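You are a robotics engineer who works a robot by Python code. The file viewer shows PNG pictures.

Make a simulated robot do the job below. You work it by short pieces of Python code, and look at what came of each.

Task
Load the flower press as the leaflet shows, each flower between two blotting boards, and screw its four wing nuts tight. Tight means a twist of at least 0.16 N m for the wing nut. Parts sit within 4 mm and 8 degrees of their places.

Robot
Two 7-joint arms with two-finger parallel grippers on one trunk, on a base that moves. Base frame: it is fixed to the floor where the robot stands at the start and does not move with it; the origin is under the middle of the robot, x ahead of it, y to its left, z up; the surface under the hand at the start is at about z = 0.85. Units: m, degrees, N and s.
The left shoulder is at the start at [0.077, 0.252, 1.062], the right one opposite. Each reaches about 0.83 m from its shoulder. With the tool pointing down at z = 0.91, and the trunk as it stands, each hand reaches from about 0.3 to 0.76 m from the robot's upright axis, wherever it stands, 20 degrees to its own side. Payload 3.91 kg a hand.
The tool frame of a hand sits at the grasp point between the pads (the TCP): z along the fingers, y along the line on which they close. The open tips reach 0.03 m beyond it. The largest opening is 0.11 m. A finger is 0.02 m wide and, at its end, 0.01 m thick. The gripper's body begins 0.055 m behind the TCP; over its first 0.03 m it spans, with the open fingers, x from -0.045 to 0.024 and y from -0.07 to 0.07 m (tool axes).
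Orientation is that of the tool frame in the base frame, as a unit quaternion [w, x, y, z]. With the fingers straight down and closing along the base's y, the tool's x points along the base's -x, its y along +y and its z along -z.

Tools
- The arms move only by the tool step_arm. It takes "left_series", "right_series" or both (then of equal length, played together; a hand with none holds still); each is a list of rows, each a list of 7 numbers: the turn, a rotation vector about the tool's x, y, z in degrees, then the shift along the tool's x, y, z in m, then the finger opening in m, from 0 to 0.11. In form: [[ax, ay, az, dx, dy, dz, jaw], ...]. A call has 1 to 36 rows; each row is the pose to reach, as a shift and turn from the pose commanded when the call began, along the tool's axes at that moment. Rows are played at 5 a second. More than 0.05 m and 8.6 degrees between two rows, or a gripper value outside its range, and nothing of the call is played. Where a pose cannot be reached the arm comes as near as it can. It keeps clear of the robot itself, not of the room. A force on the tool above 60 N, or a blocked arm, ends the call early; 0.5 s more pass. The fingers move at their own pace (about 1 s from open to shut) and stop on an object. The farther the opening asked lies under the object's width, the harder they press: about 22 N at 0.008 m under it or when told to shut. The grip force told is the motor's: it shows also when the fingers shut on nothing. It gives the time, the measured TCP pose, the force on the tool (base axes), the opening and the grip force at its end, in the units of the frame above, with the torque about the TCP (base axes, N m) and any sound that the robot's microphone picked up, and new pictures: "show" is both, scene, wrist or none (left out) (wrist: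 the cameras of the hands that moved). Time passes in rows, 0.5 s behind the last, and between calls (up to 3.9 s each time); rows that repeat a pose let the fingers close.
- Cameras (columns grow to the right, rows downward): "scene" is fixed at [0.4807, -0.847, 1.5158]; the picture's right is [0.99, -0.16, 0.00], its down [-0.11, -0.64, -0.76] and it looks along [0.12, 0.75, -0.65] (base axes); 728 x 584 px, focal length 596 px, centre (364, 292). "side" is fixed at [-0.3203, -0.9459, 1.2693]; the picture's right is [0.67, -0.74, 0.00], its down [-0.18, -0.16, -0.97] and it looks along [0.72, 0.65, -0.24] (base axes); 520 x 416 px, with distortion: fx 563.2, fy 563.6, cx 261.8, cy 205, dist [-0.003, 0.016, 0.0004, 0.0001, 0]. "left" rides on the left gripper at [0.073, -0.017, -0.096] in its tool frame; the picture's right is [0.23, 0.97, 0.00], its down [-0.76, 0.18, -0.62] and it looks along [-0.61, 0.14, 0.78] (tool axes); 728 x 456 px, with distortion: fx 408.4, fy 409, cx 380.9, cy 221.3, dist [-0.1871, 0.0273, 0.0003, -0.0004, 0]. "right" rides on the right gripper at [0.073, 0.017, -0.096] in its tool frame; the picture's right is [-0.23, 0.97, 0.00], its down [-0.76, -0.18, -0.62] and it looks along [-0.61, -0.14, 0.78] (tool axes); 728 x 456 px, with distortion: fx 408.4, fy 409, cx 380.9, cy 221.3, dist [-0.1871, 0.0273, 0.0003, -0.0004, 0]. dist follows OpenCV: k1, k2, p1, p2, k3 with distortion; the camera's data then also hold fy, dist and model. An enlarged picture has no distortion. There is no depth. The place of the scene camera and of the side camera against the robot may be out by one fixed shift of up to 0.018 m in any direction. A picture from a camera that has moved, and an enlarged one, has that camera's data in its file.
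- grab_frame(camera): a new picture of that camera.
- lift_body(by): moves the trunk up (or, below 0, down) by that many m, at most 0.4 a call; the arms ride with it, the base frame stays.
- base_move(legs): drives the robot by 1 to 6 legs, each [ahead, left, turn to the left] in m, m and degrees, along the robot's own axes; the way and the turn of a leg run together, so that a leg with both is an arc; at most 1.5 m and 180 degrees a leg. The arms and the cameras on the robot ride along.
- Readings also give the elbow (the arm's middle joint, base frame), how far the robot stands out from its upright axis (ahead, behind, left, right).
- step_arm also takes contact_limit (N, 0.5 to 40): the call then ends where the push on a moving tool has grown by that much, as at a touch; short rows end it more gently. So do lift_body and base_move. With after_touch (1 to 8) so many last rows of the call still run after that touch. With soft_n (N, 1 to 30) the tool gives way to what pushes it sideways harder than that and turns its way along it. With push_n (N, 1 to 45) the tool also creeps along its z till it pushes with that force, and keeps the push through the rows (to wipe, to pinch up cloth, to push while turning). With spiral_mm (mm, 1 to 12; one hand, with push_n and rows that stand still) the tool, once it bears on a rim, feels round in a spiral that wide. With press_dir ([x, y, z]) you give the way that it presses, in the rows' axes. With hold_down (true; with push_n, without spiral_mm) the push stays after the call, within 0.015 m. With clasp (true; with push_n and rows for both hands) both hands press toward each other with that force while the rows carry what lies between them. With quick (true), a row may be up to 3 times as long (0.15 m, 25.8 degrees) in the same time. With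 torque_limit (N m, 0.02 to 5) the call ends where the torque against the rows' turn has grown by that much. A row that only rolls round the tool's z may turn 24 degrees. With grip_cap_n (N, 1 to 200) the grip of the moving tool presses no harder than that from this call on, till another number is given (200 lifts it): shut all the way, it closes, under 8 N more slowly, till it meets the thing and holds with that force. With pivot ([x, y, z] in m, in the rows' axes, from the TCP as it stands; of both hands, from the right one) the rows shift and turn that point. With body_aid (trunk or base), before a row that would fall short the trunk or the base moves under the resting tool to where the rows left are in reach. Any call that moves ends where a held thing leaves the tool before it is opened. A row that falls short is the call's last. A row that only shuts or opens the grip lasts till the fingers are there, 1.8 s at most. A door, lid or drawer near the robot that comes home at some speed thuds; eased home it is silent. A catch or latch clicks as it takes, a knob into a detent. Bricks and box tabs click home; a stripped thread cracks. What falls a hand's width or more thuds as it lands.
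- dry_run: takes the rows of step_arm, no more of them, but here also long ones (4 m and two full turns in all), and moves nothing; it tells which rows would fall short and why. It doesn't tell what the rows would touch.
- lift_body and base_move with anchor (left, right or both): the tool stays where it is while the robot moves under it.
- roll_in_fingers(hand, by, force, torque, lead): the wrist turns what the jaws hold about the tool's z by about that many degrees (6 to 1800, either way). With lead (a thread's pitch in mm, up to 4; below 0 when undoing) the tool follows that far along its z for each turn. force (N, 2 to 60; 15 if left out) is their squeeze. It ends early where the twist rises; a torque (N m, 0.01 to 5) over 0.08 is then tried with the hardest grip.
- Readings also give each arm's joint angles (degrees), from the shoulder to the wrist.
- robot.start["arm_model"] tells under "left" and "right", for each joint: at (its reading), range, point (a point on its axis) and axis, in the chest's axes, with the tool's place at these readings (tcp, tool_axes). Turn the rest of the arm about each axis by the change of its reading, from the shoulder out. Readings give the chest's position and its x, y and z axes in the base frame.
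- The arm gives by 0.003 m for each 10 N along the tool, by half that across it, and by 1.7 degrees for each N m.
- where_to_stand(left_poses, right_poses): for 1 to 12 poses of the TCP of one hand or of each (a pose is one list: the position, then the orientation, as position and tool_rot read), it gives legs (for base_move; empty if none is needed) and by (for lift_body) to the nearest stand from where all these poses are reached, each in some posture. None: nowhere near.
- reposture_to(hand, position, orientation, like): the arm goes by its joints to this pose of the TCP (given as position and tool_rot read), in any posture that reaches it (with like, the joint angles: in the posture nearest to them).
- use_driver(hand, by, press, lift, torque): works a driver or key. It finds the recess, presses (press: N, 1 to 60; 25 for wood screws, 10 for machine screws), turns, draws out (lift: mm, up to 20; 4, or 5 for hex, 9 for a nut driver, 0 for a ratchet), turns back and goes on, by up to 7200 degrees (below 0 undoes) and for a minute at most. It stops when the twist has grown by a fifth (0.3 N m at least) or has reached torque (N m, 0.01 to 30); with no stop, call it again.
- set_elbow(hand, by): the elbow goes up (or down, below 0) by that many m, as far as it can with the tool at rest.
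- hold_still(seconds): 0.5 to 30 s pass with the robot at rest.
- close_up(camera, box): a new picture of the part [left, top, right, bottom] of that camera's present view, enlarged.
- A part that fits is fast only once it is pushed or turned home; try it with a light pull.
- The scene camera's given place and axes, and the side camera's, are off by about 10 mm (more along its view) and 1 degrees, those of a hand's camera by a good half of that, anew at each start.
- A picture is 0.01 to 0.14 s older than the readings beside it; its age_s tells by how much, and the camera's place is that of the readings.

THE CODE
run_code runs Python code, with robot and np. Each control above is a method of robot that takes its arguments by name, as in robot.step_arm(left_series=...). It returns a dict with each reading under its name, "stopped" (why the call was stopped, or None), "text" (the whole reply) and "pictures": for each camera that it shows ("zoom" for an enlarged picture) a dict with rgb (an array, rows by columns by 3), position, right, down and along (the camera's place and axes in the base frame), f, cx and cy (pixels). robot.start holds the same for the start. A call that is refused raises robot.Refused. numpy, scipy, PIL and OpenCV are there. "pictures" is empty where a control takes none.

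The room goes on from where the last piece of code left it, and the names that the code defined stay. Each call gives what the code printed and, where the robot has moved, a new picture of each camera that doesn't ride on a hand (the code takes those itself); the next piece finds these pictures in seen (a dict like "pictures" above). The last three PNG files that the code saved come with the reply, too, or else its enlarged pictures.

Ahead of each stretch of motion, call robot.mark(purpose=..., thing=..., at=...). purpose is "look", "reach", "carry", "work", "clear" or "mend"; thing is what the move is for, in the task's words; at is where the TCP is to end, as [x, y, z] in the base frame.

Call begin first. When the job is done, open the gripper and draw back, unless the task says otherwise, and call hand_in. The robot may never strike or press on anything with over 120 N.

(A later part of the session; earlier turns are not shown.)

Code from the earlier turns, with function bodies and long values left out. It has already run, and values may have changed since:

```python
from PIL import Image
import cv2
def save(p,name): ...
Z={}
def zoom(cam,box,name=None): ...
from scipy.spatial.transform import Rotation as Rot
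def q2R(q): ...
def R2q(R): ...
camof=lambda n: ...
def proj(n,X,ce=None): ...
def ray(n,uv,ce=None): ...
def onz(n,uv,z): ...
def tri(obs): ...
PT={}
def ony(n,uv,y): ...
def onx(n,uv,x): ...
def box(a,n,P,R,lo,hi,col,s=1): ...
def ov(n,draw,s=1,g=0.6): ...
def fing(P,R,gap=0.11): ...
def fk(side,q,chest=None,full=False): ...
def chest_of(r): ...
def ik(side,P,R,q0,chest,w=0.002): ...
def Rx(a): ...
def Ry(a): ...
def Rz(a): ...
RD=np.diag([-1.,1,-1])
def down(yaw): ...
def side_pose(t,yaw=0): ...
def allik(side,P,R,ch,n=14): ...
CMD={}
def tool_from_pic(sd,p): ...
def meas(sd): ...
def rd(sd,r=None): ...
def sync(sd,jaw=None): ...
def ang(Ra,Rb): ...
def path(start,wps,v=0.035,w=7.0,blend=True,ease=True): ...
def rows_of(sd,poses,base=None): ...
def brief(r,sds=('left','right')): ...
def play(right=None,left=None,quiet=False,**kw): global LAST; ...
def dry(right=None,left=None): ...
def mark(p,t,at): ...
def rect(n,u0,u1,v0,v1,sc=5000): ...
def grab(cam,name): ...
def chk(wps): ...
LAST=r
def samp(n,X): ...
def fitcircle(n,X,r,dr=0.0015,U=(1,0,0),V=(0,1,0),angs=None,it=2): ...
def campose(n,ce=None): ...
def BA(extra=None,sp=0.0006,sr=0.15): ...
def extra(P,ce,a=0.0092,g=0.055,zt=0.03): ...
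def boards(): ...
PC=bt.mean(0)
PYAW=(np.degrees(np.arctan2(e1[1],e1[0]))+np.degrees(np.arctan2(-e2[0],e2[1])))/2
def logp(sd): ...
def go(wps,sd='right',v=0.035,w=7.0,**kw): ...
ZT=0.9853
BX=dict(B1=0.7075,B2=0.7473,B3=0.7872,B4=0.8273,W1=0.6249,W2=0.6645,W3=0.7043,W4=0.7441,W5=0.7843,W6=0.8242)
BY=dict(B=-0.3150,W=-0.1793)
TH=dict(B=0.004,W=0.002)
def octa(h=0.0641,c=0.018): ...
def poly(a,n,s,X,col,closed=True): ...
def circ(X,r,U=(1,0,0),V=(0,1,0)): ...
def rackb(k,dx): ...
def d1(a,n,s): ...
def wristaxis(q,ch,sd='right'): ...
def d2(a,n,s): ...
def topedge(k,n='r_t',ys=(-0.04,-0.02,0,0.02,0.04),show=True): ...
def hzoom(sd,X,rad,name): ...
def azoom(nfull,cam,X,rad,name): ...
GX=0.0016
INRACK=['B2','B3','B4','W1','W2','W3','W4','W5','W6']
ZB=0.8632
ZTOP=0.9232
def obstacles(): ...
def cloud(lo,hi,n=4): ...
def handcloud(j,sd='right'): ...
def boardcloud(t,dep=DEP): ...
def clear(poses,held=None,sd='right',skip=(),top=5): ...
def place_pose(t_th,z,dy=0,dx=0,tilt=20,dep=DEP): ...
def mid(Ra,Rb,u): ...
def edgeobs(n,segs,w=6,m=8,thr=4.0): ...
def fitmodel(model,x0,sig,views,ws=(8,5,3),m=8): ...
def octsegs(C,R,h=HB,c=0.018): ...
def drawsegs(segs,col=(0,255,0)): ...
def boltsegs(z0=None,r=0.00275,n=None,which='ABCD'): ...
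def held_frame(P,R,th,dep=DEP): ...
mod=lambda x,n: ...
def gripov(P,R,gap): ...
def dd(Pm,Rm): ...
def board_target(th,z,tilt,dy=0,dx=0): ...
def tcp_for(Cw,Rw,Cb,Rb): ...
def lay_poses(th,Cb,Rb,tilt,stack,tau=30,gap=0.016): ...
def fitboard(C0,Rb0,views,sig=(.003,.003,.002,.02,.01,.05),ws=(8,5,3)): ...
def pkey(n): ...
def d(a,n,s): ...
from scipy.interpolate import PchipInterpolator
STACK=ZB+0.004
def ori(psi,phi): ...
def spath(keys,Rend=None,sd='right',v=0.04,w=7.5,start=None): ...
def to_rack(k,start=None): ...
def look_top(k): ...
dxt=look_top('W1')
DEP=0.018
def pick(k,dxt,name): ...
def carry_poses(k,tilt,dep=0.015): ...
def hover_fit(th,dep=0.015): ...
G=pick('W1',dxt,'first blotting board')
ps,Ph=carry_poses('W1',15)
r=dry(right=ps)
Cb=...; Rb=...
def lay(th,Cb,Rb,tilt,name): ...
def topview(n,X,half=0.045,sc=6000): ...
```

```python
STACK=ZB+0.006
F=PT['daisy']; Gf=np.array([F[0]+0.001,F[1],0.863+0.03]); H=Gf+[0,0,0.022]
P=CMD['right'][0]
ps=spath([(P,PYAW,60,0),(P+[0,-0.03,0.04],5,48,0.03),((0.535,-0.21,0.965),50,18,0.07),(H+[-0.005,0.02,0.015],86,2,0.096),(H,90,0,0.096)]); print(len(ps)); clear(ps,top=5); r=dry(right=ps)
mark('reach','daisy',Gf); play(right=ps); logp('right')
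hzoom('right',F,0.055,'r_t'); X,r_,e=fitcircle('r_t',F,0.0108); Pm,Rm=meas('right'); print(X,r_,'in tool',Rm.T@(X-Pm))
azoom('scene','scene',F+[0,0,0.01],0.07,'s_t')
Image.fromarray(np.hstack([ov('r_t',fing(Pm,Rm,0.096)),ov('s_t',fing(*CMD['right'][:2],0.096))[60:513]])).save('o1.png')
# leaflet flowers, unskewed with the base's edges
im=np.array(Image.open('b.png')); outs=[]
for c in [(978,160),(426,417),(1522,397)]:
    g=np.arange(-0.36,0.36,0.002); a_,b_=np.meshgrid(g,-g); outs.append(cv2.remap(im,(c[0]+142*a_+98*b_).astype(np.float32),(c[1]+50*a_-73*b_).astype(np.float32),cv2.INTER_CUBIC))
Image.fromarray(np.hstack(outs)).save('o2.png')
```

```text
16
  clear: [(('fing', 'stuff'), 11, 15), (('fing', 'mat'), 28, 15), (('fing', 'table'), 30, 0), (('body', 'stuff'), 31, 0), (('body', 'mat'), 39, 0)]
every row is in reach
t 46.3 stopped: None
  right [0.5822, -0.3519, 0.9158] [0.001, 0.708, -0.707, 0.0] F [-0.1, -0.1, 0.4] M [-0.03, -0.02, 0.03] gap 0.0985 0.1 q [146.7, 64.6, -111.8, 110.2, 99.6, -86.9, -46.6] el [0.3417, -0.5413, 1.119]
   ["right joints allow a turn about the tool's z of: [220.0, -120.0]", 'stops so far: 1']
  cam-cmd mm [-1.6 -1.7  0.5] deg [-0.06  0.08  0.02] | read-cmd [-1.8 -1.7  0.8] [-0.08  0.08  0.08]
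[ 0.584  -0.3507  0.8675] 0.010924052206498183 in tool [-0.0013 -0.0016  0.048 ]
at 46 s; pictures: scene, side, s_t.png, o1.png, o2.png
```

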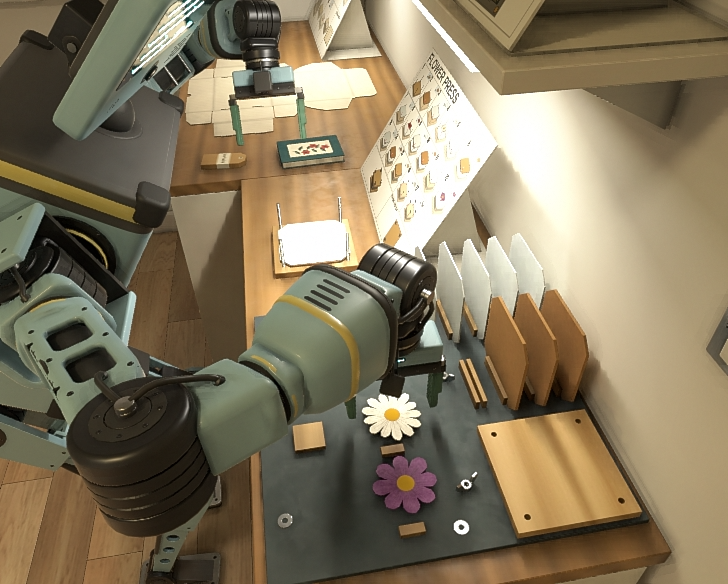

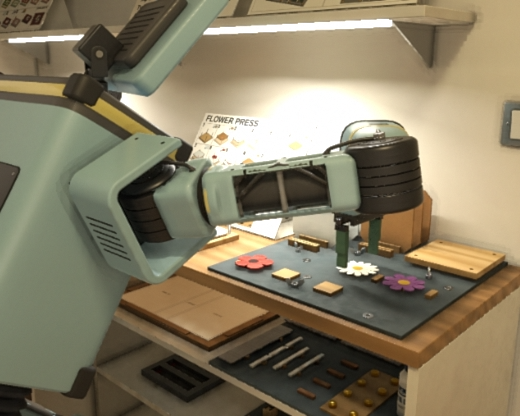

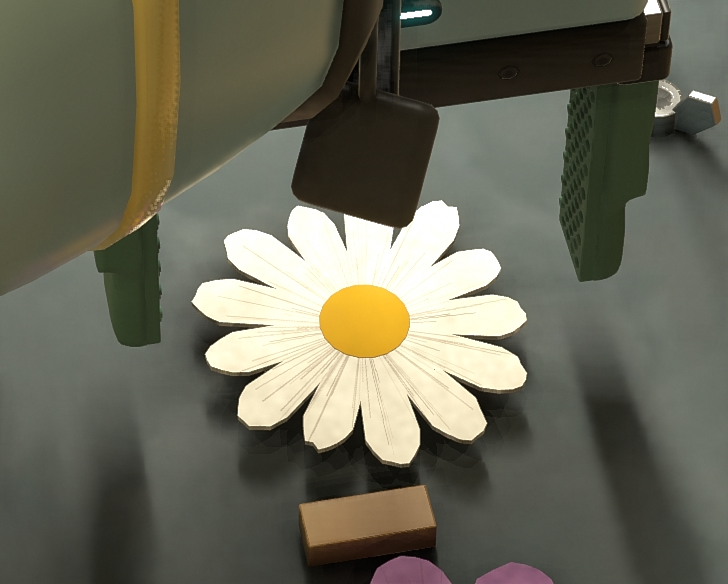

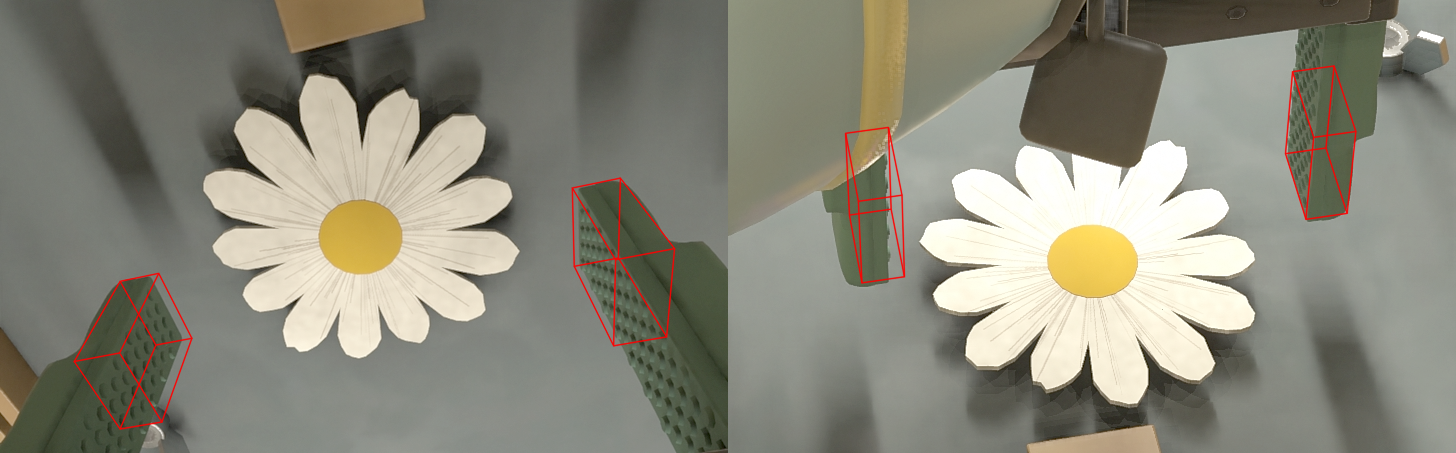

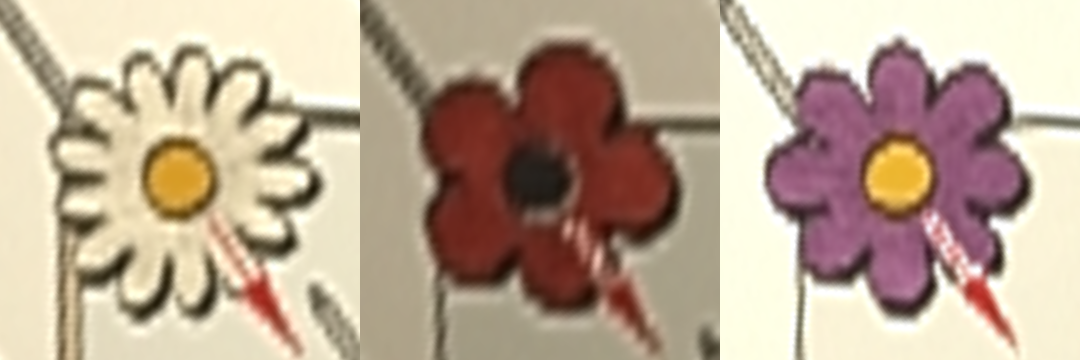

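```python
Gf=np.array([F[0]+0.0015,F[1]+0.0005,0.8632+0.03]); R=down(90)
mark('reach','daisy',Gf)
play(right=path(CMD['right'],[(Gf,R,0.088)],v=0.012)+[[Gf,R,0.0]]*2,grip_cap_n=5); logp('right')
grab('right','r_6')
```

```text
t 48.6 stopped: None
  right [0.5825, -0.3492, 0.8933] [0.0, 0.708, -0.707, 0.002] F [-0.5, -0.4, -0.4] M [0.02, 0.0, 0.01] gap 0.0772 5.8 q [144.1, 64.7, -112.3, 110.7, 97.5, -84.4, -46.2] el [0.3423, -0.5409, 1.1085]
   ["right joints allow a turn about the tool's z of: [220.0, -120.0]", 'stops so far: 1']
  cam-cmd mm [-1.9 -0.   0.5] deg [-0.09  0.05  0.02] | read-cmd [-2.   0.5  0.1] [-0.16 -0.16  0.08]
at 49 s; pictures: scene, side, r_6.png
```

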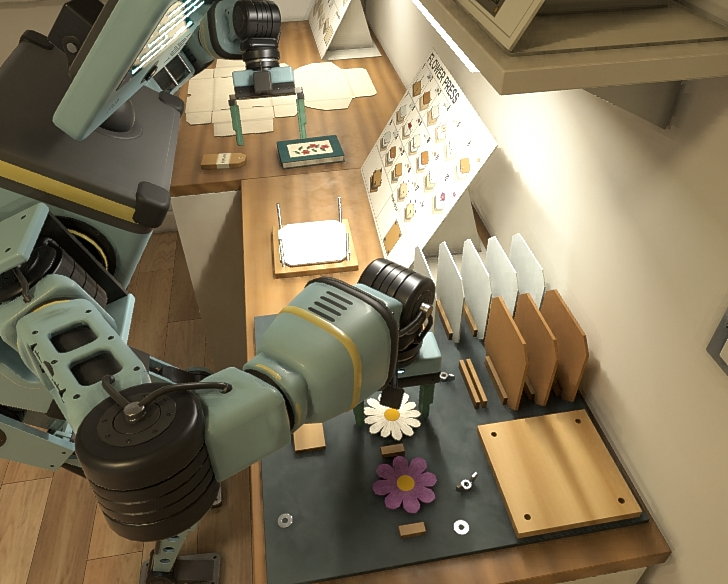

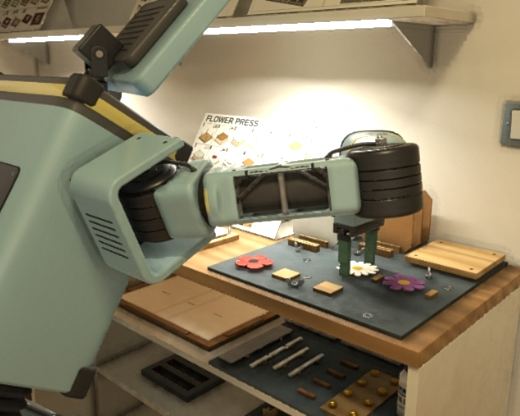

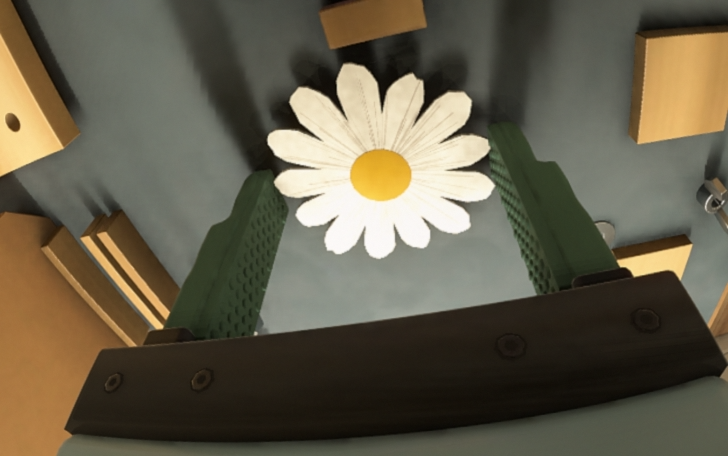

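```python
def flcloud(): return circ([0,0,0.028],0.04)
def carry_flower(name,yaw0,yaw1):
    P=CMD['right'][0]; H=np.array([PC[0],PC[1],STACK+0.012+0.03])
    keys=[(P,yaw0,0,0),(P+[0,0.003,0.03],yaw0,0,0),((0.5*(P[0]+0.52)-0.01,0.5*(P[1]-0.04),0.972),(yaw0+yaw1)/2,0,0),((0.517,-0.02,0.975),yaw1,0,0),((PC[0],PC[1]-0.004,0.968),yaw1,0,0),(H+[0,0,0.025],yaw1,0,0),(H,yaw1,0,0)]
    ps=spath(keys,v=0.032); print(len(ps)); clear(ps[2:],flcloud(),top=5); r=dry(right=ps)
    if 'every row' in r['text']:
        mark('carry',name,H); play(right=ps); logp('right')
def see_flower(zguess):
    zoom('left',[340,70,540,220],'l_t'); azoom('scene','scene',[PC[0],PC[1],zguess],0.08,'s_t'); hzoom('right',[PC[0],PC[1],zguess],0.06,'r_t')
carry_flower('daisy',90,90+PYAW)
see_flower(STACK+0.016)
```

```text
18
  clear: [(('held', 'boltB'), 27, 11), (('held', 'boltA'), 28, 11), (('fing', 'table'), 30, 15), (('held', 'table'), 32, 15), (('held', 'boltC'), 37, 14)]
every row is in reach
t 52.6 stopped: None
  right [0.5165, 0.063, 0.9102] [-0.001, -0.701, 0.713, 0.001] F [0.1, -1.1, 0.8] M [0.03, -0.01, 0.0] gap 0.0772 5.4 q [143.5, 2.3, -104.4, 98.7, 109.8, -74.4, 2.0] el [0.4942, -0.2378, 1.174]
   ["right joints allow a turn about the tool's z of: [190.0, -170.0]", 'stops so far: 1']
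  cam-cmd mm [ 1.  -0.7 -1.8] deg [-0.06  0.27  0.1 ] | read-cmd [-0.6  0.1 -1. ] [0.   0.16 0.1 ]
at 53 s; pictures: scene, side, l_t.png, s_t.png, r_t.png
```

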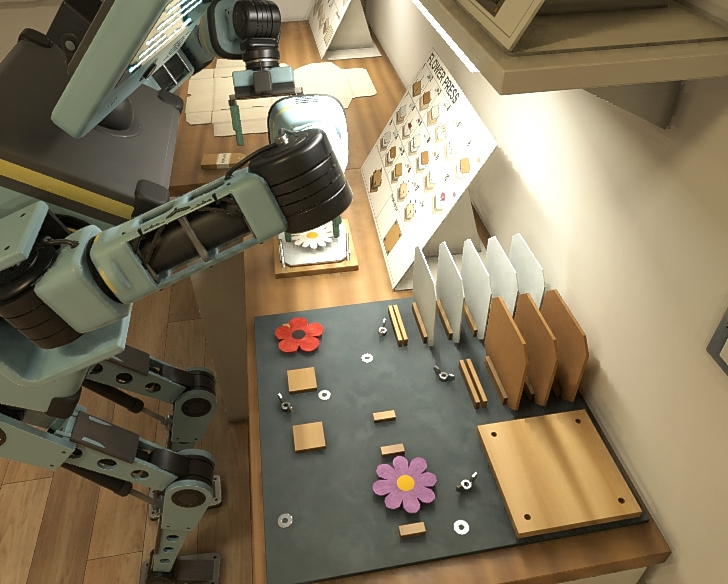

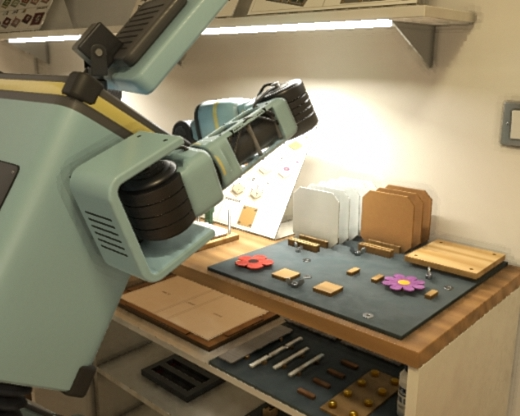

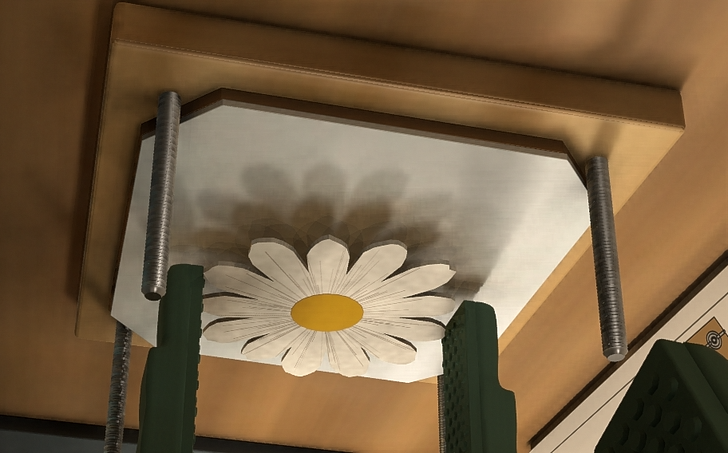

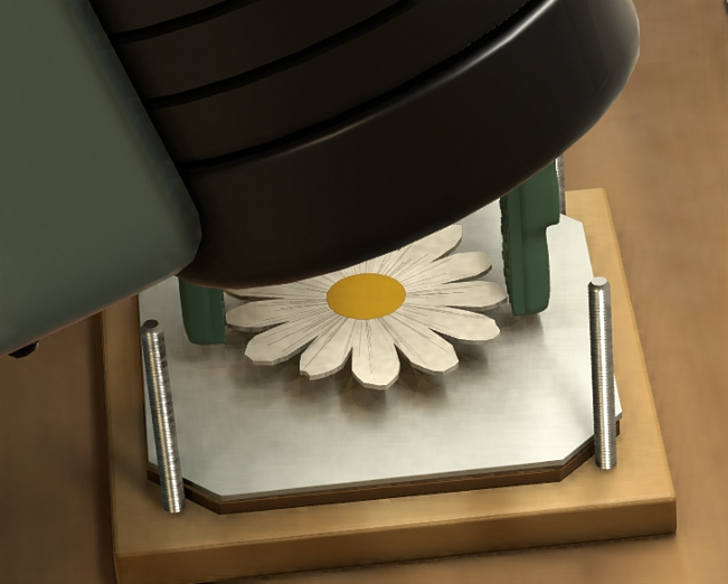

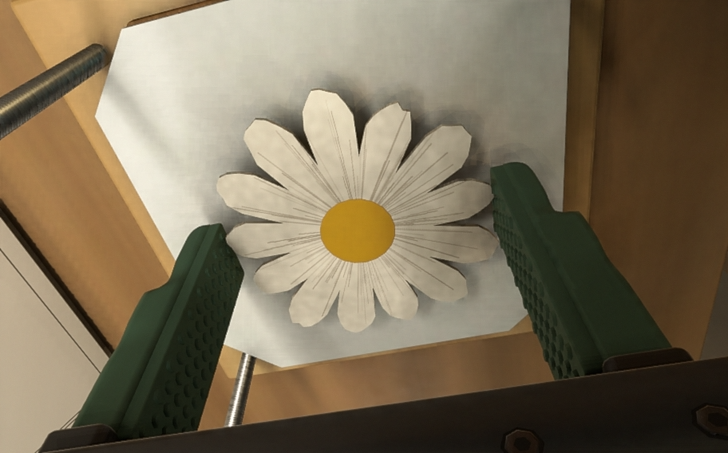

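```python
def blob(n,X,kind,rad=0.016):
    """pixel centre of a flower's eye"""
    im=np.asarray(Z[n]['rgb']).astype(float); uv=proj(n,X); c,R=campose(n); m=rad*Z[n]['f']/((X-c)@R[:,2])
    r,g,b=im[...,0],im[...,1],im[...,2]
    M=((b<0.45*r)&(g>0.55*r)&(r>90)) if kind=='y' else ((np.abs(r-g)<25)&(r<110))
    yy,xx=np.mgrid[:im.shape[0],:im.shape[1]]; M&=(xx-uv[0])**2+(yy-uv[1])**2<m*m
    nl,lab,st,ce=cv2.connectedComponentsWithStats(M.astype(np.uint8)); i=1+st[1:,4].argmax(); return ce[i]
def flower_pos(X,kind='y',views=('l_t','s_t')):
    ob={n:blob(n,np.array(X),kind) for n in views}; Y=tri(ob); print('  flower',Y,'off mm',np.round((Y-[PC[0],PC[1],STACK])*1e3,1),{n:np.round(proj(n,Y)-ob[n],1).tolist() for n in ob}); return Y
Y=flower_pos([PC[0],PC[1],STACK+0.016])
P,R,j=CMD['right']; T=np.array([P[0]+PC[0]-Y[0],P[1]+PC[1]-Y[1],STACK+0.03+0.004])
mark('carry','daisy',T-[0,0,0.004])
ps=path(CMD['right'],[(T,R,0)],v=0.005,ease=False)+[[T-[0,0,0.001*i],R,0] for i in range(1,8)]
r=play(right=ps,contact_limit=2.0); print(r['text']); print(meas('right')[0])
see_flower(STACK+0.004); Y=flower_pos([PC[0],PC[1],STACK+0.004])
```

```text
flower [0.5163 0.0625 0.8852] off mm [-0.8 -0.4 16. ] {'l_t': [-0.1, -0.0], 's_t': [0.2, -0.1]}
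t 54.5 stopped: stopped in row 7 (right hand): the force on the tool changed by as much as was asked; the commanded pose now lies on the row's line, as far along as the tool got
  right [0.5165, 0.0625, 0.9002] [-0.001, -0.701, 0.713, 0.001] F [-0.7, 0.5, 0.5] M [0.01, 0.0, -0.01] gap 0.0772 5.6 q [142.5, 2.1, -105.1, 99.0, 108.6, -73.6, 2.5] el [0.4958, -0.237, 1.1667]
   ["right joints allow a turn about the tool's z of: [190.0, -170.0]", 'stops so far: 1', "stopped in row 7 (right hand): the force on the tool changed by as much as was asked; the commanded pose now lies on the row's line, as far along as the tool got"]
time: 54.5
left_position: [0.4627, 0.2453, 1.0199]
left_tool_rot: [0.181, 0.714, 0.657, -0.161]
left_contact_force: [0.4, -1.0, 0.1]
left_moment: [-0.02, -0.01, 0.01]
left_finger_gap: 0.1101
left_finger_force: 0.0
left_joint angles: [116.4, 74.0, -56.5, 131.3, 121.2, -86.8, -32.3]
left_elbow: [0.2943, 0.5636, 1.0653]
right_position: [0.5165, 0.0625, 0.9002]
right_tool_rot: [-0.001, -0.701, 0.713, 0.001]
right_contact_force: [-0.7, 0.5, 0.5]
right_moment: [0.01, 0.0, -0.01]
right_finger_gap: 0.0772
right_finger_force: 5.6
right_joint angles: [142.5, 2.1, -105.1, 99.0, 108.6, -73.6, 2.5]
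right_elbow: [0.4958, -0.237, 1.1667]
right joints allow a turn about the tool's z of: [190.0, -170.0]
trunk travel left (down, up): [-0.323, 0.191]
robot x, y, heading: [0.1033, -0.0017, 0.2]
stands out: [0.479, 0.312, 0.638, 0.315]
chest position: [0.1643, -0.0009, 1.0705]
chest axes: [[0.8447, 0.0008, -0.5352], [-0.001, 1.0, 0.0], [0.5352, 0.0005, 0.8447]]
stops so far: 1
stopped in row 7 (right hand): the force on the tool changed by as much as was asked; the commanded pose now lies on the row's line, as far along as the tool got
[0.5167 0.0623 0.8999]
  flower [0.5163 0.0623 0.8745] off mm [-0.8 -0.6  5.3] {'l_t': [0.1, 0.0], 's_t': [-0.1, 0.0]}
at 55 s; pictures: scene, side, l_t.png, s_t.png, r_t.png
```

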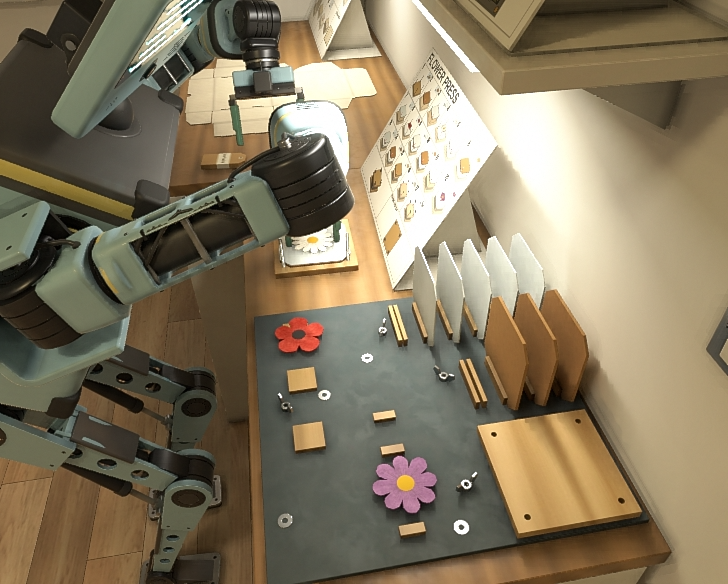

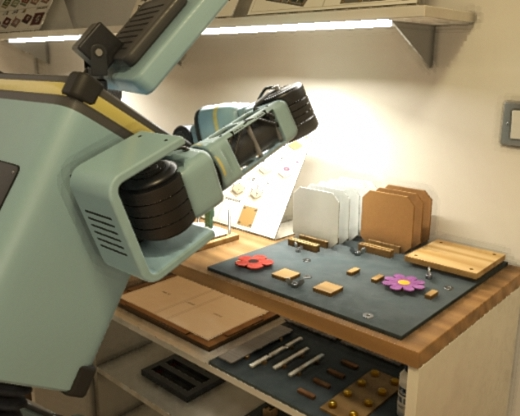

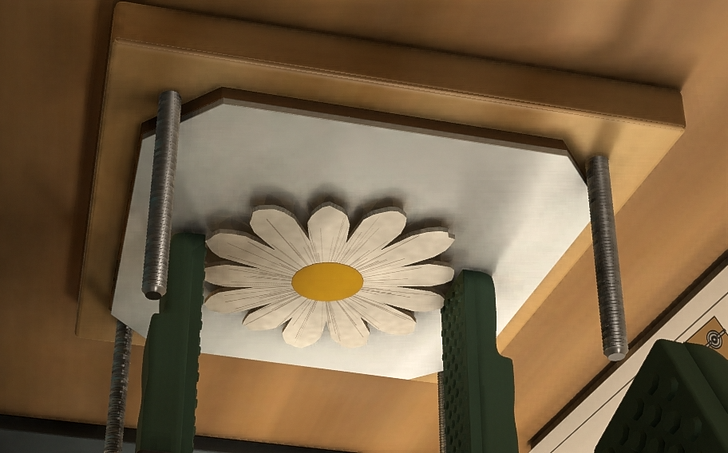

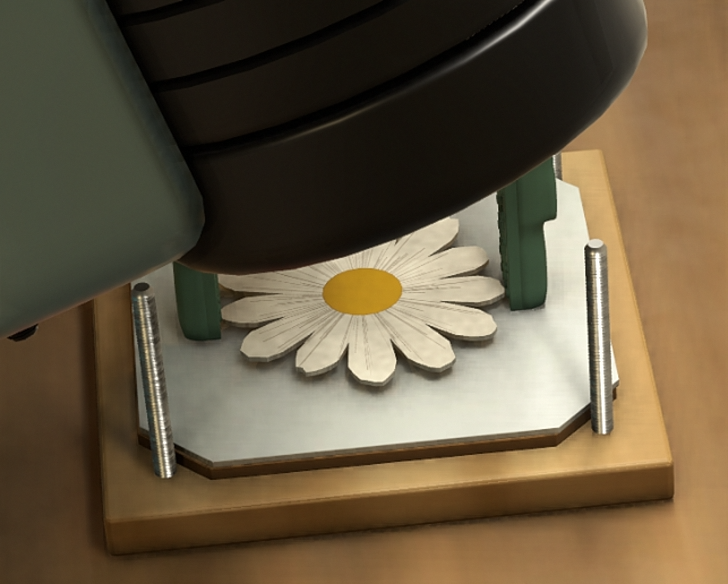

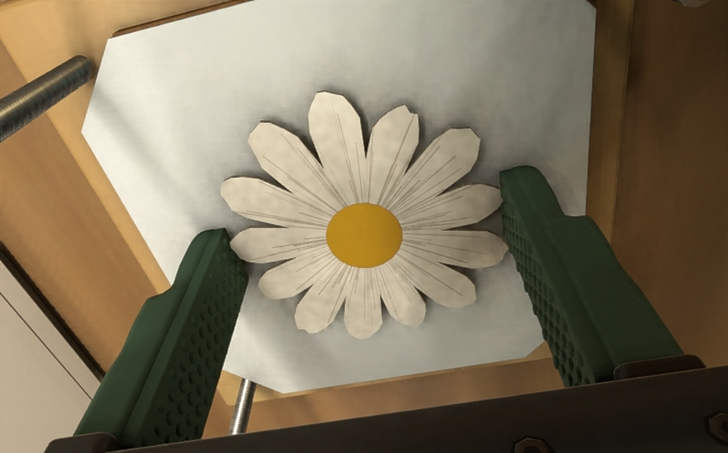

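```python
CMD['right']=[np.array([T[0],T[1],0.9000]),R,0.0]
def flower_off(k,yaw,name):
    P,R,_=CMD['right']; g=LAST['right_finger_gap']
    G=np.array([BX[k]+0.0022,BY[k[0]],ZT+0.03-DEP+0.028])
    mark('clear',name,P+[0,0,0.07])
    ps=[[P+[0,0,0.0003],R,g+0.006],[P+[0,0,0.0006],R,g+0.011],[P+[0,0,0.003],R,g+0.011],[P+[0,0,0.012],R,g+0.011]]
    U=ps[-1][0]
    keys=[(U,yaw,0,0),((U[0]+0.003,U[1]-0.01,0.965),yaw,0,0.07),((0.56,-0.07,1.015),(yaw+90)/2,0,0.04)]
    if G[0]>0.70: keys.append(((G[0]-0.07,-0.175,1.032),90,0,0.024))
    keys.append((G,90.3,0,0.024))
    ps2=spath(keys,start=ps[-1]); clear(ps2,top=4); r=dry(right=ps+ps2)
    if 'every row' in r['text']:
        play(right=ps+ps2,grip_cap_n=200); logp('right')
flower_off('W2',90+PYAW,'daisy')
zoom('left',[340,70,540,220],'l_t'); zoom('scene',[255,180,385,290],'s_t')
dxt=look_top('W2')
```

```text
clear: [(('fing', 'W2'), 10, 8), (('fing', 'W3'), 16, 9), (('fing', 'boltB'), 37, 1), (('fing', 'boltA'), 39, 1)]
every row is in reach
t 58.5 stopped: None
  right [0.6664, -0.1795, 1.0258] [0.003, 0.708, -0.706, -0.001] F [0.9, 1.1, 0.1] M [0.01, 0.01, 0.0] gap 0.0243 0.0 q [148.3, 31.3, -102.1, 84.0, 111.7, -94.3, -39.0] el [0.4539, -0.3975, 1.1822]
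   ["right joints allow a turn about the tool's z of: [220.0, -130.0]", 'stops so far: 1']
  cam-cmd mm [1.  0.3 2.1] deg [-0.11  0.31 -0.18] | read-cmd [-0.3 -0.2  0.5] [-0.16  0.32 -0.14]
  edge [4.5 4.4 4.3 4.1 4.1] board minus tool axis 1.3
at 58 s; pictures: scene, side, l_t.png, s_t.png, r_t.png
```

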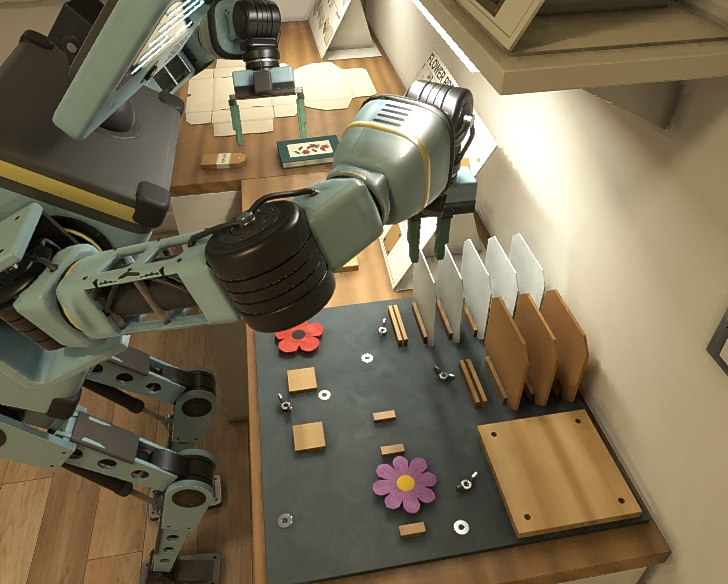

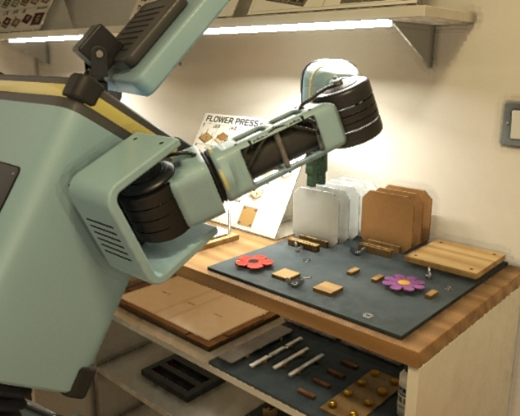

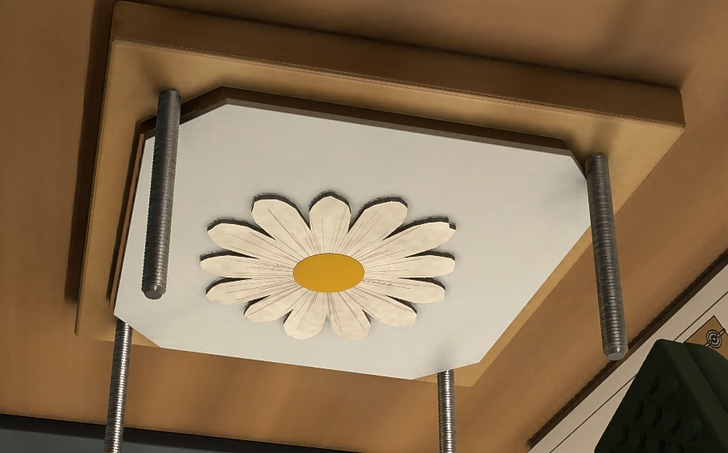

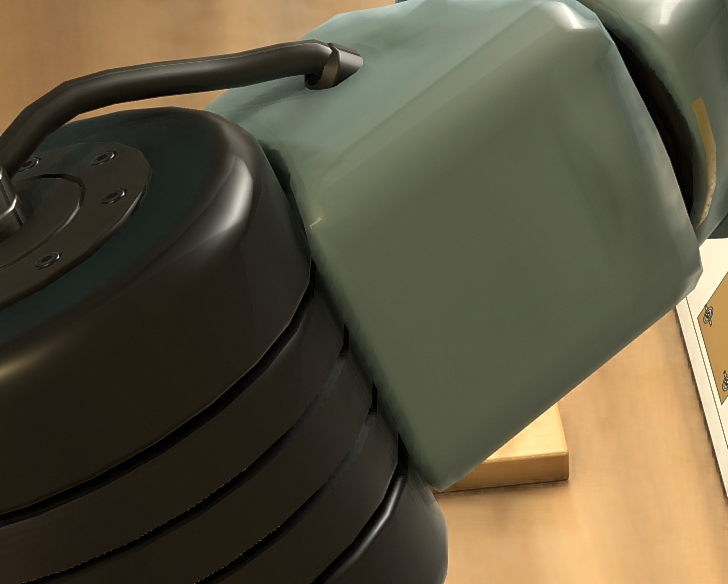

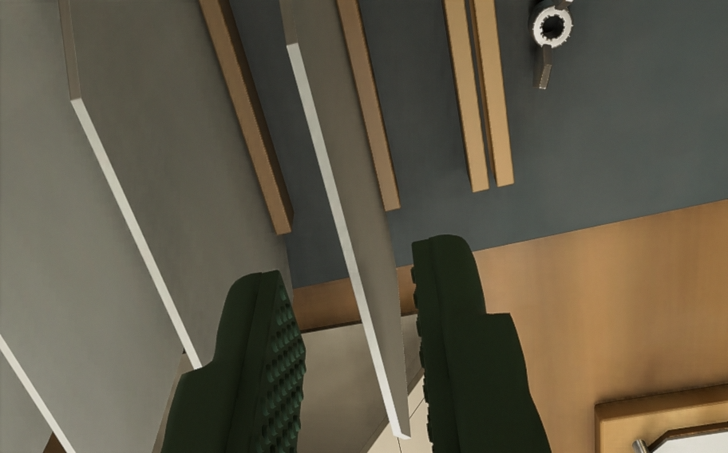

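```python
print('daisy off',(onz('l_t',blob('l_t',np.array([PC[0],PC[1],STACK+0.003]),'y'),STACK+0.0028)-PC)[:2]*1e3)
def fetch(k,dxt,tilt,name):
    pick(k,dxt,name)
    ps,Ph=carry_poses(k,tilt,dep=0.019); clear(ps[2:],boardcloud(TH[k[0]],0.016),top=6); r=dry(right=ps)
    if 'every row' in r['text']:
        mark('carry',name,Ph); play(right=ps); logp('right'); Cb,Rb=hover_fit(TH[k[0]],0.019); print(Cb); return Cb,Rb
Cb,Rb=fetch('W2',dxt*0.8,15,'second blotting board')
```

```text
daisy off [-0.6426  0.3586]
t 60.0 stopped: None
  right [0.6671, -0.1787, 0.9977] [0.001, 0.708, -0.706, 0.0] F [1.4, -0.4, -0.2] M [0.01, -0.04, 0.02] gap 0.0012 22.2 q [145.7, 32.1, -102.5, 86.1, 109.5, -91.8, -38.0] el [0.4563, -0.4029, 1.1693]
   ["right joints allow a turn about the tool's z of: [220.0, -130.0]", 'stops so far: 1']
  clear: [(('held', 'stuff'), 8, 0), (('held', 'railsW'), 8, 0), (('held', 'boltC'), 10, 19), (('held', 'boltD'), 10, 19), (('held', 'boltA'), 21, 15), (('held', 'boltB'), 24, 15)]
every row is in reach
t 64.8 stopped: None
  right [0.5148, -0.0094, 0.9675] [0.004, 0.007, 0.793, 0.609] F [0.2, -0.2, 0.3] M [0.01, -0.02, -0.01] gap 0.0012 22.0 q [119.8, 49.7, -95.4, 127.2, 131.3, -14.9, 41.1] el [0.4175, -0.4858, 1.0462]
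   ["right joints allow a turn about the tool's z of: [160.0, -230.0]", 'stops so far: 1']
  cam-cmd mm [ 0.3 -1.4 -0.6] deg [0.14 0.22 0.09] | read-cmd [-1.   0.6 -0.6] [0.05 0.12 0.16]
  board fit mm [-0.3  0.2 -0.5] deg [ 0.56  0.16 -0.02] (123, 0.22, 0.93)
[0.0003 0.0005 0.0752]
at 65 s; pictures: scene, side, s_h1.png, l_h1.png, fit.png
```

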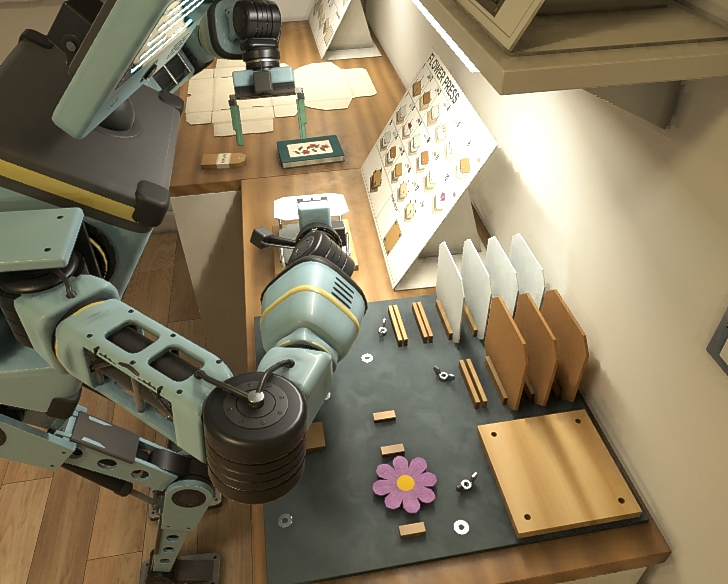

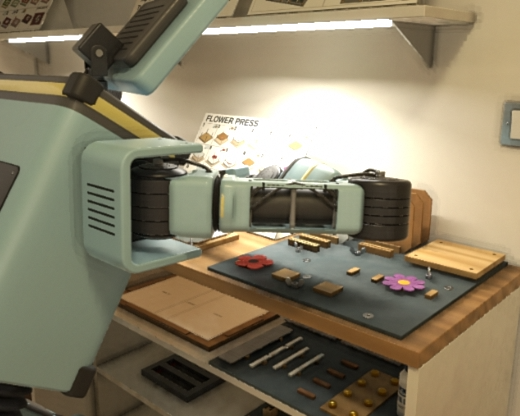

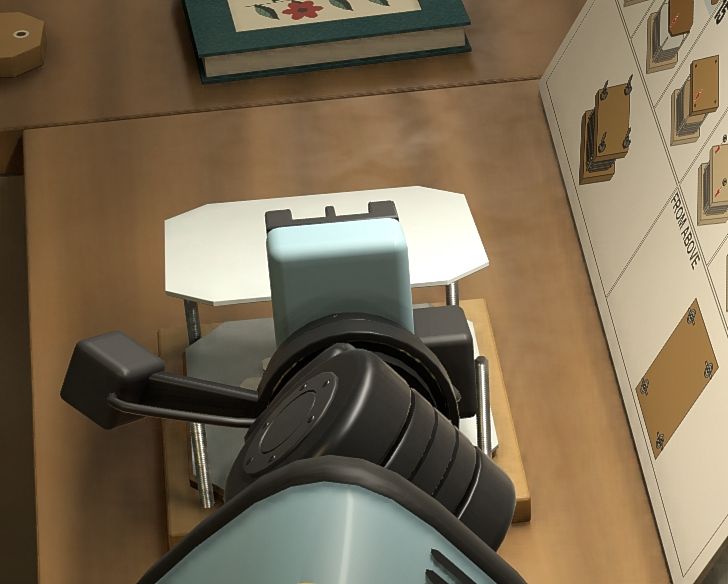

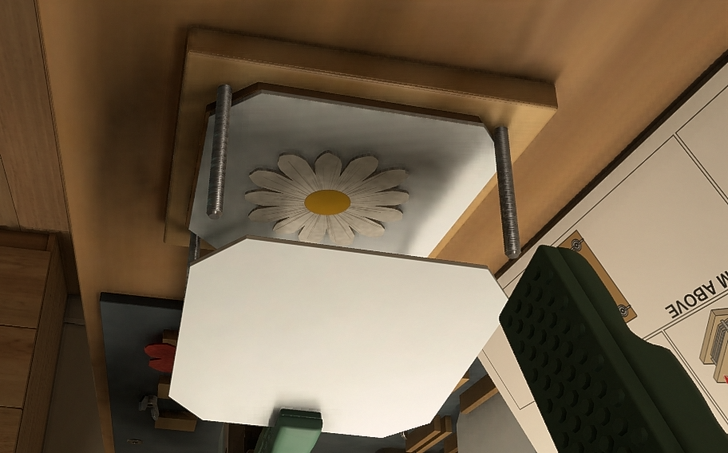

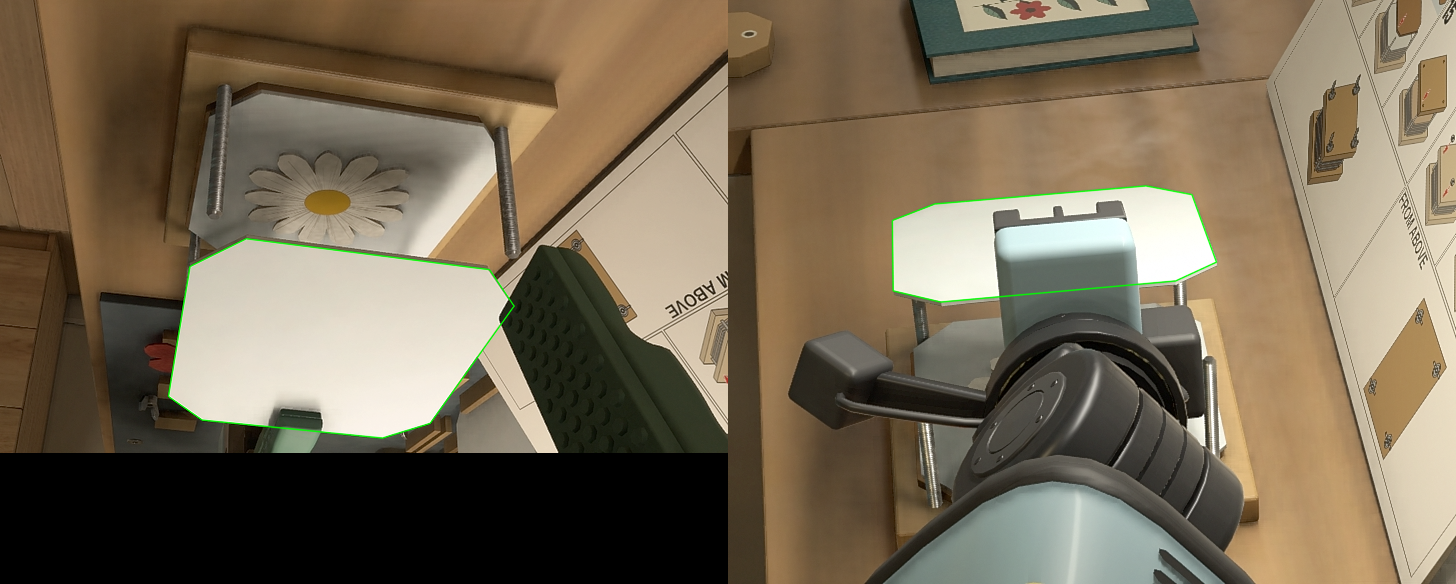

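```python
def lay(th,Cb,Rb,tilt,name,extra=0.0):
    ps,rel=lay_poses(th,Cb,Rb,tilt,STACK+0.0008); clear(ps+rel,top=3)
    mark('carry',name,ps[-1][0]); play(right=ps+rel); logp('right')
    zoom('left',[320,40,570,240],'l_h1');zoom('scene',[255,180,385,290],'s_h1')
    return fitboard(np.array([PC[0],PC[1],STACK+th+extra+0.0007]),Rz(PYAW),['l_h1','s_h1'],sig=(.003,.003,.002,.03,.01,.05),ws=(4,3,3))
C1,R1=lay(0.002,Cb,Rb,15,'second blotting board',0.002)
zoom('left',[340,55,560,150],'l_t');
```

```text
overlap 18.6 beta 8.8
  clear: [(('body', 'table'), 16, 8), (('body', 'stuff'), 16, 7), (('body', 'mat'), 19, 8)]
t 68.9 stopped: None
  right [0.5151, -0.0282, 0.9015] [0.004, 0.007, 0.869, 0.496] F [0.4, -0.6, 0.9] M [0.03, 0.02, -0.01] gap 0.0154 0.1 q [136.2, 45.2, -118.0, 126.5, 124.7, -13.4, 48.3] el [0.4302, -0.4673, 1.1047]
   ["right joints allow a turn about the tool's z of: [160.0, -240.0]", 'stops so far: 1']
  cam-cmd mm [ 0.2 -1.2  0.6] deg [-0.02  0.15 -0.01] | read-cmd [-0.6 -0.4 -0.6] [-0.01  0.16  0.09]
  board fit mm [-1.3 -0.1 -0. ] deg [ 0.2   0.02 -0.2 ] (117, 0.24, 0.91)
at 69 s; pictures: scene, side, s_h1.png, fit.png, l_t.png
```

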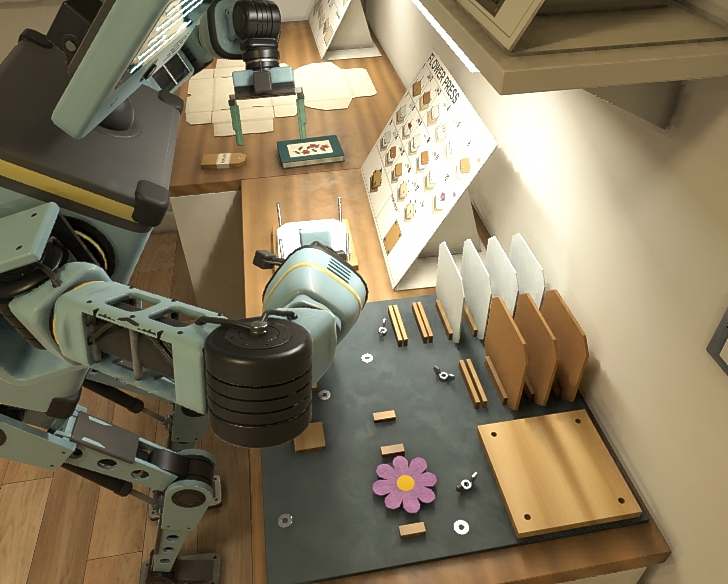

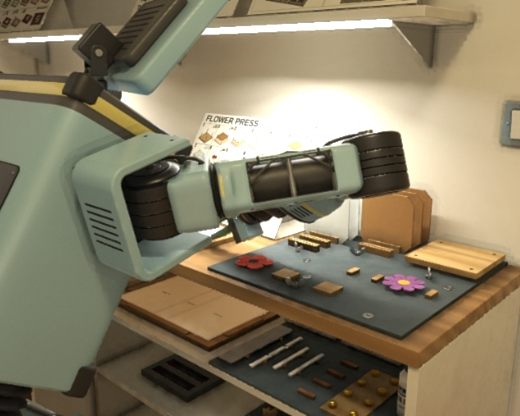

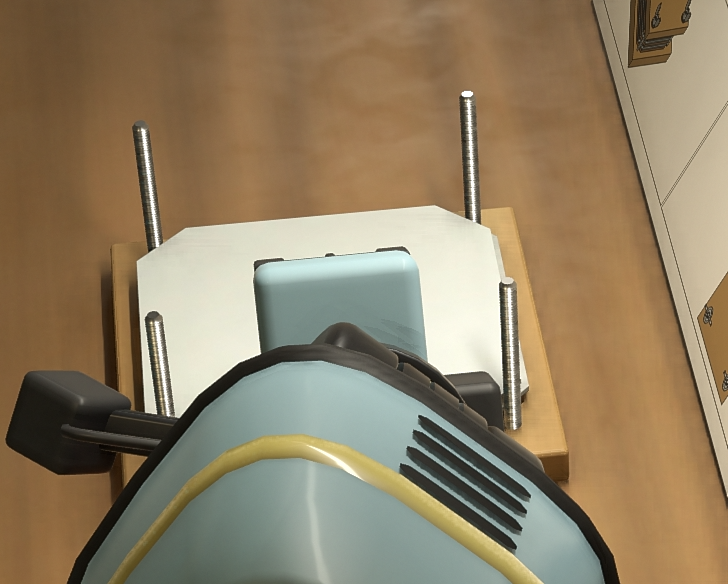

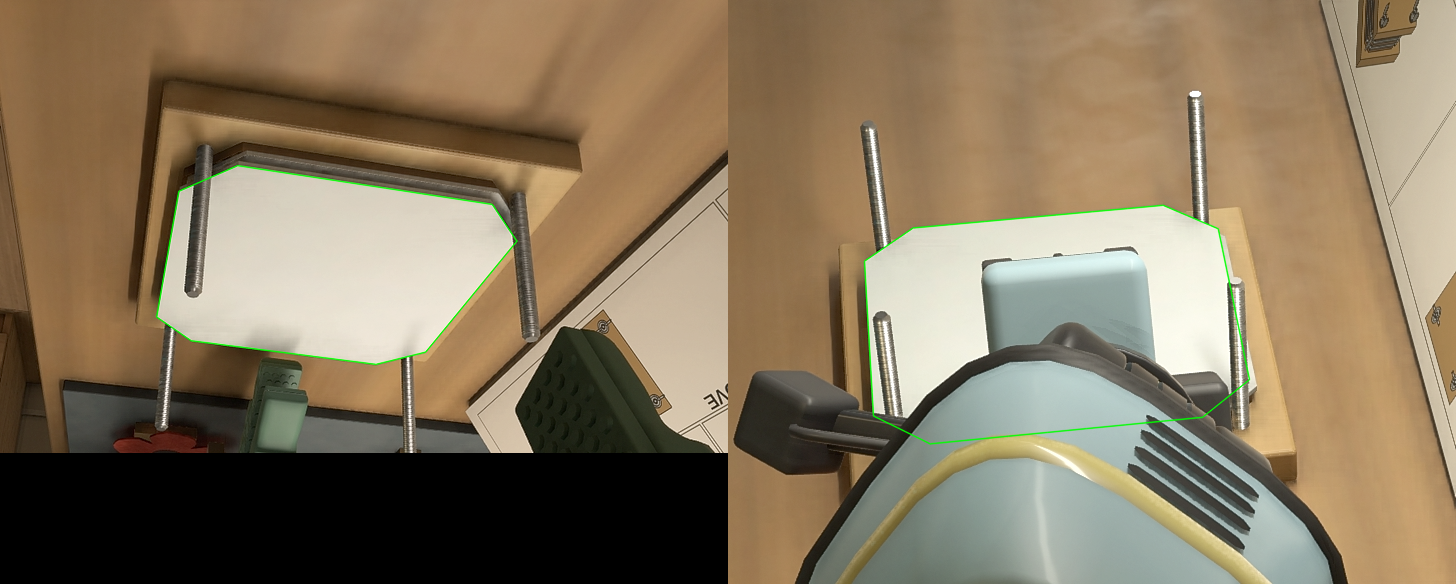

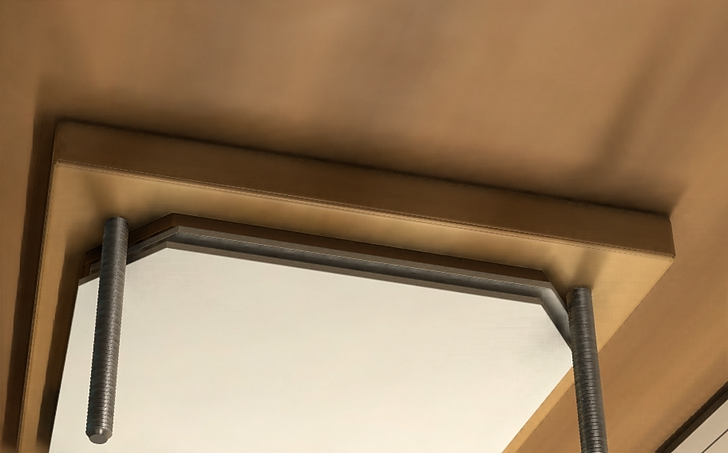

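```python
STACK=ZB+0.010
def to_rack(k,start=None,h=0.026):
    st=start or CMD['right']; G=np.array([BX[k]+(0.0015 if k[0]=='B' else 0.0028),BY[k[0]],ZT+0.03-DEP+h]); P=st[0]
    ym=-0.11 if k[0]=='W' else -0.17
    keys=[(P,PYAW,60,0),(P+[0,-0.015,0.045],5,50,0.02),((0.56,ym,1.01),48,20,0.024),((G[0]-0.07,G[1]+(0.005 if k[0]=='W' else 0.02),G[2]+0.005),86,2,0.024),(G,90.3,0,0.024)]
    return spath(keys,start=st),G
def reach_rack(k,name):
    ps,G=to_rack(k); clear(ps,top=5); r=dry(right=ps)
    if 'every row' in r['text']:
        mark('reach',name,G-[0,0,0.026]); play(right=ps); logp('right'); return look_top(k)
dxt=reach_rack('B2','second brown card')
```

```text
clear: [(('fing', 'B2'), 10, 16), (('fing', 'B3'), 16, 17), (('fing', 'table'), 36, 0), (('body', 'stuff'), 37, 0), (('fing', 'W3'), 40, 14)]
every row is in reach
t 72.9 stopped: None
  right [0.748, -0.3153, 1.0216] [0.0, 0.71, -0.704, -0.002] F [0.3, 0.2, -0.2] M [-0.02, -0.01, -0.01] gap 0.0237 0.0 q [145.1, 32.6, -106.0, 57.0, 107.8, -97.6, -67.5] el [0.4595, -0.4059, 1.1634]
   ["right joints allow a turn about the tool's z of: [250.0, -100.0]", 'stops so far: 1']
  cam-cmd mm [-0.7 -0.7  0.2] deg [0.02 0.11 0.1 ] | read-cmd [-0.8 -0.3 -1.7] [0.16 0.16 0.19]
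  edge [1.2 1.1 0.9 0.8 0.8] board minus tool axis 0.2
at 73 s; pictures: scene, side, r_t.png
```

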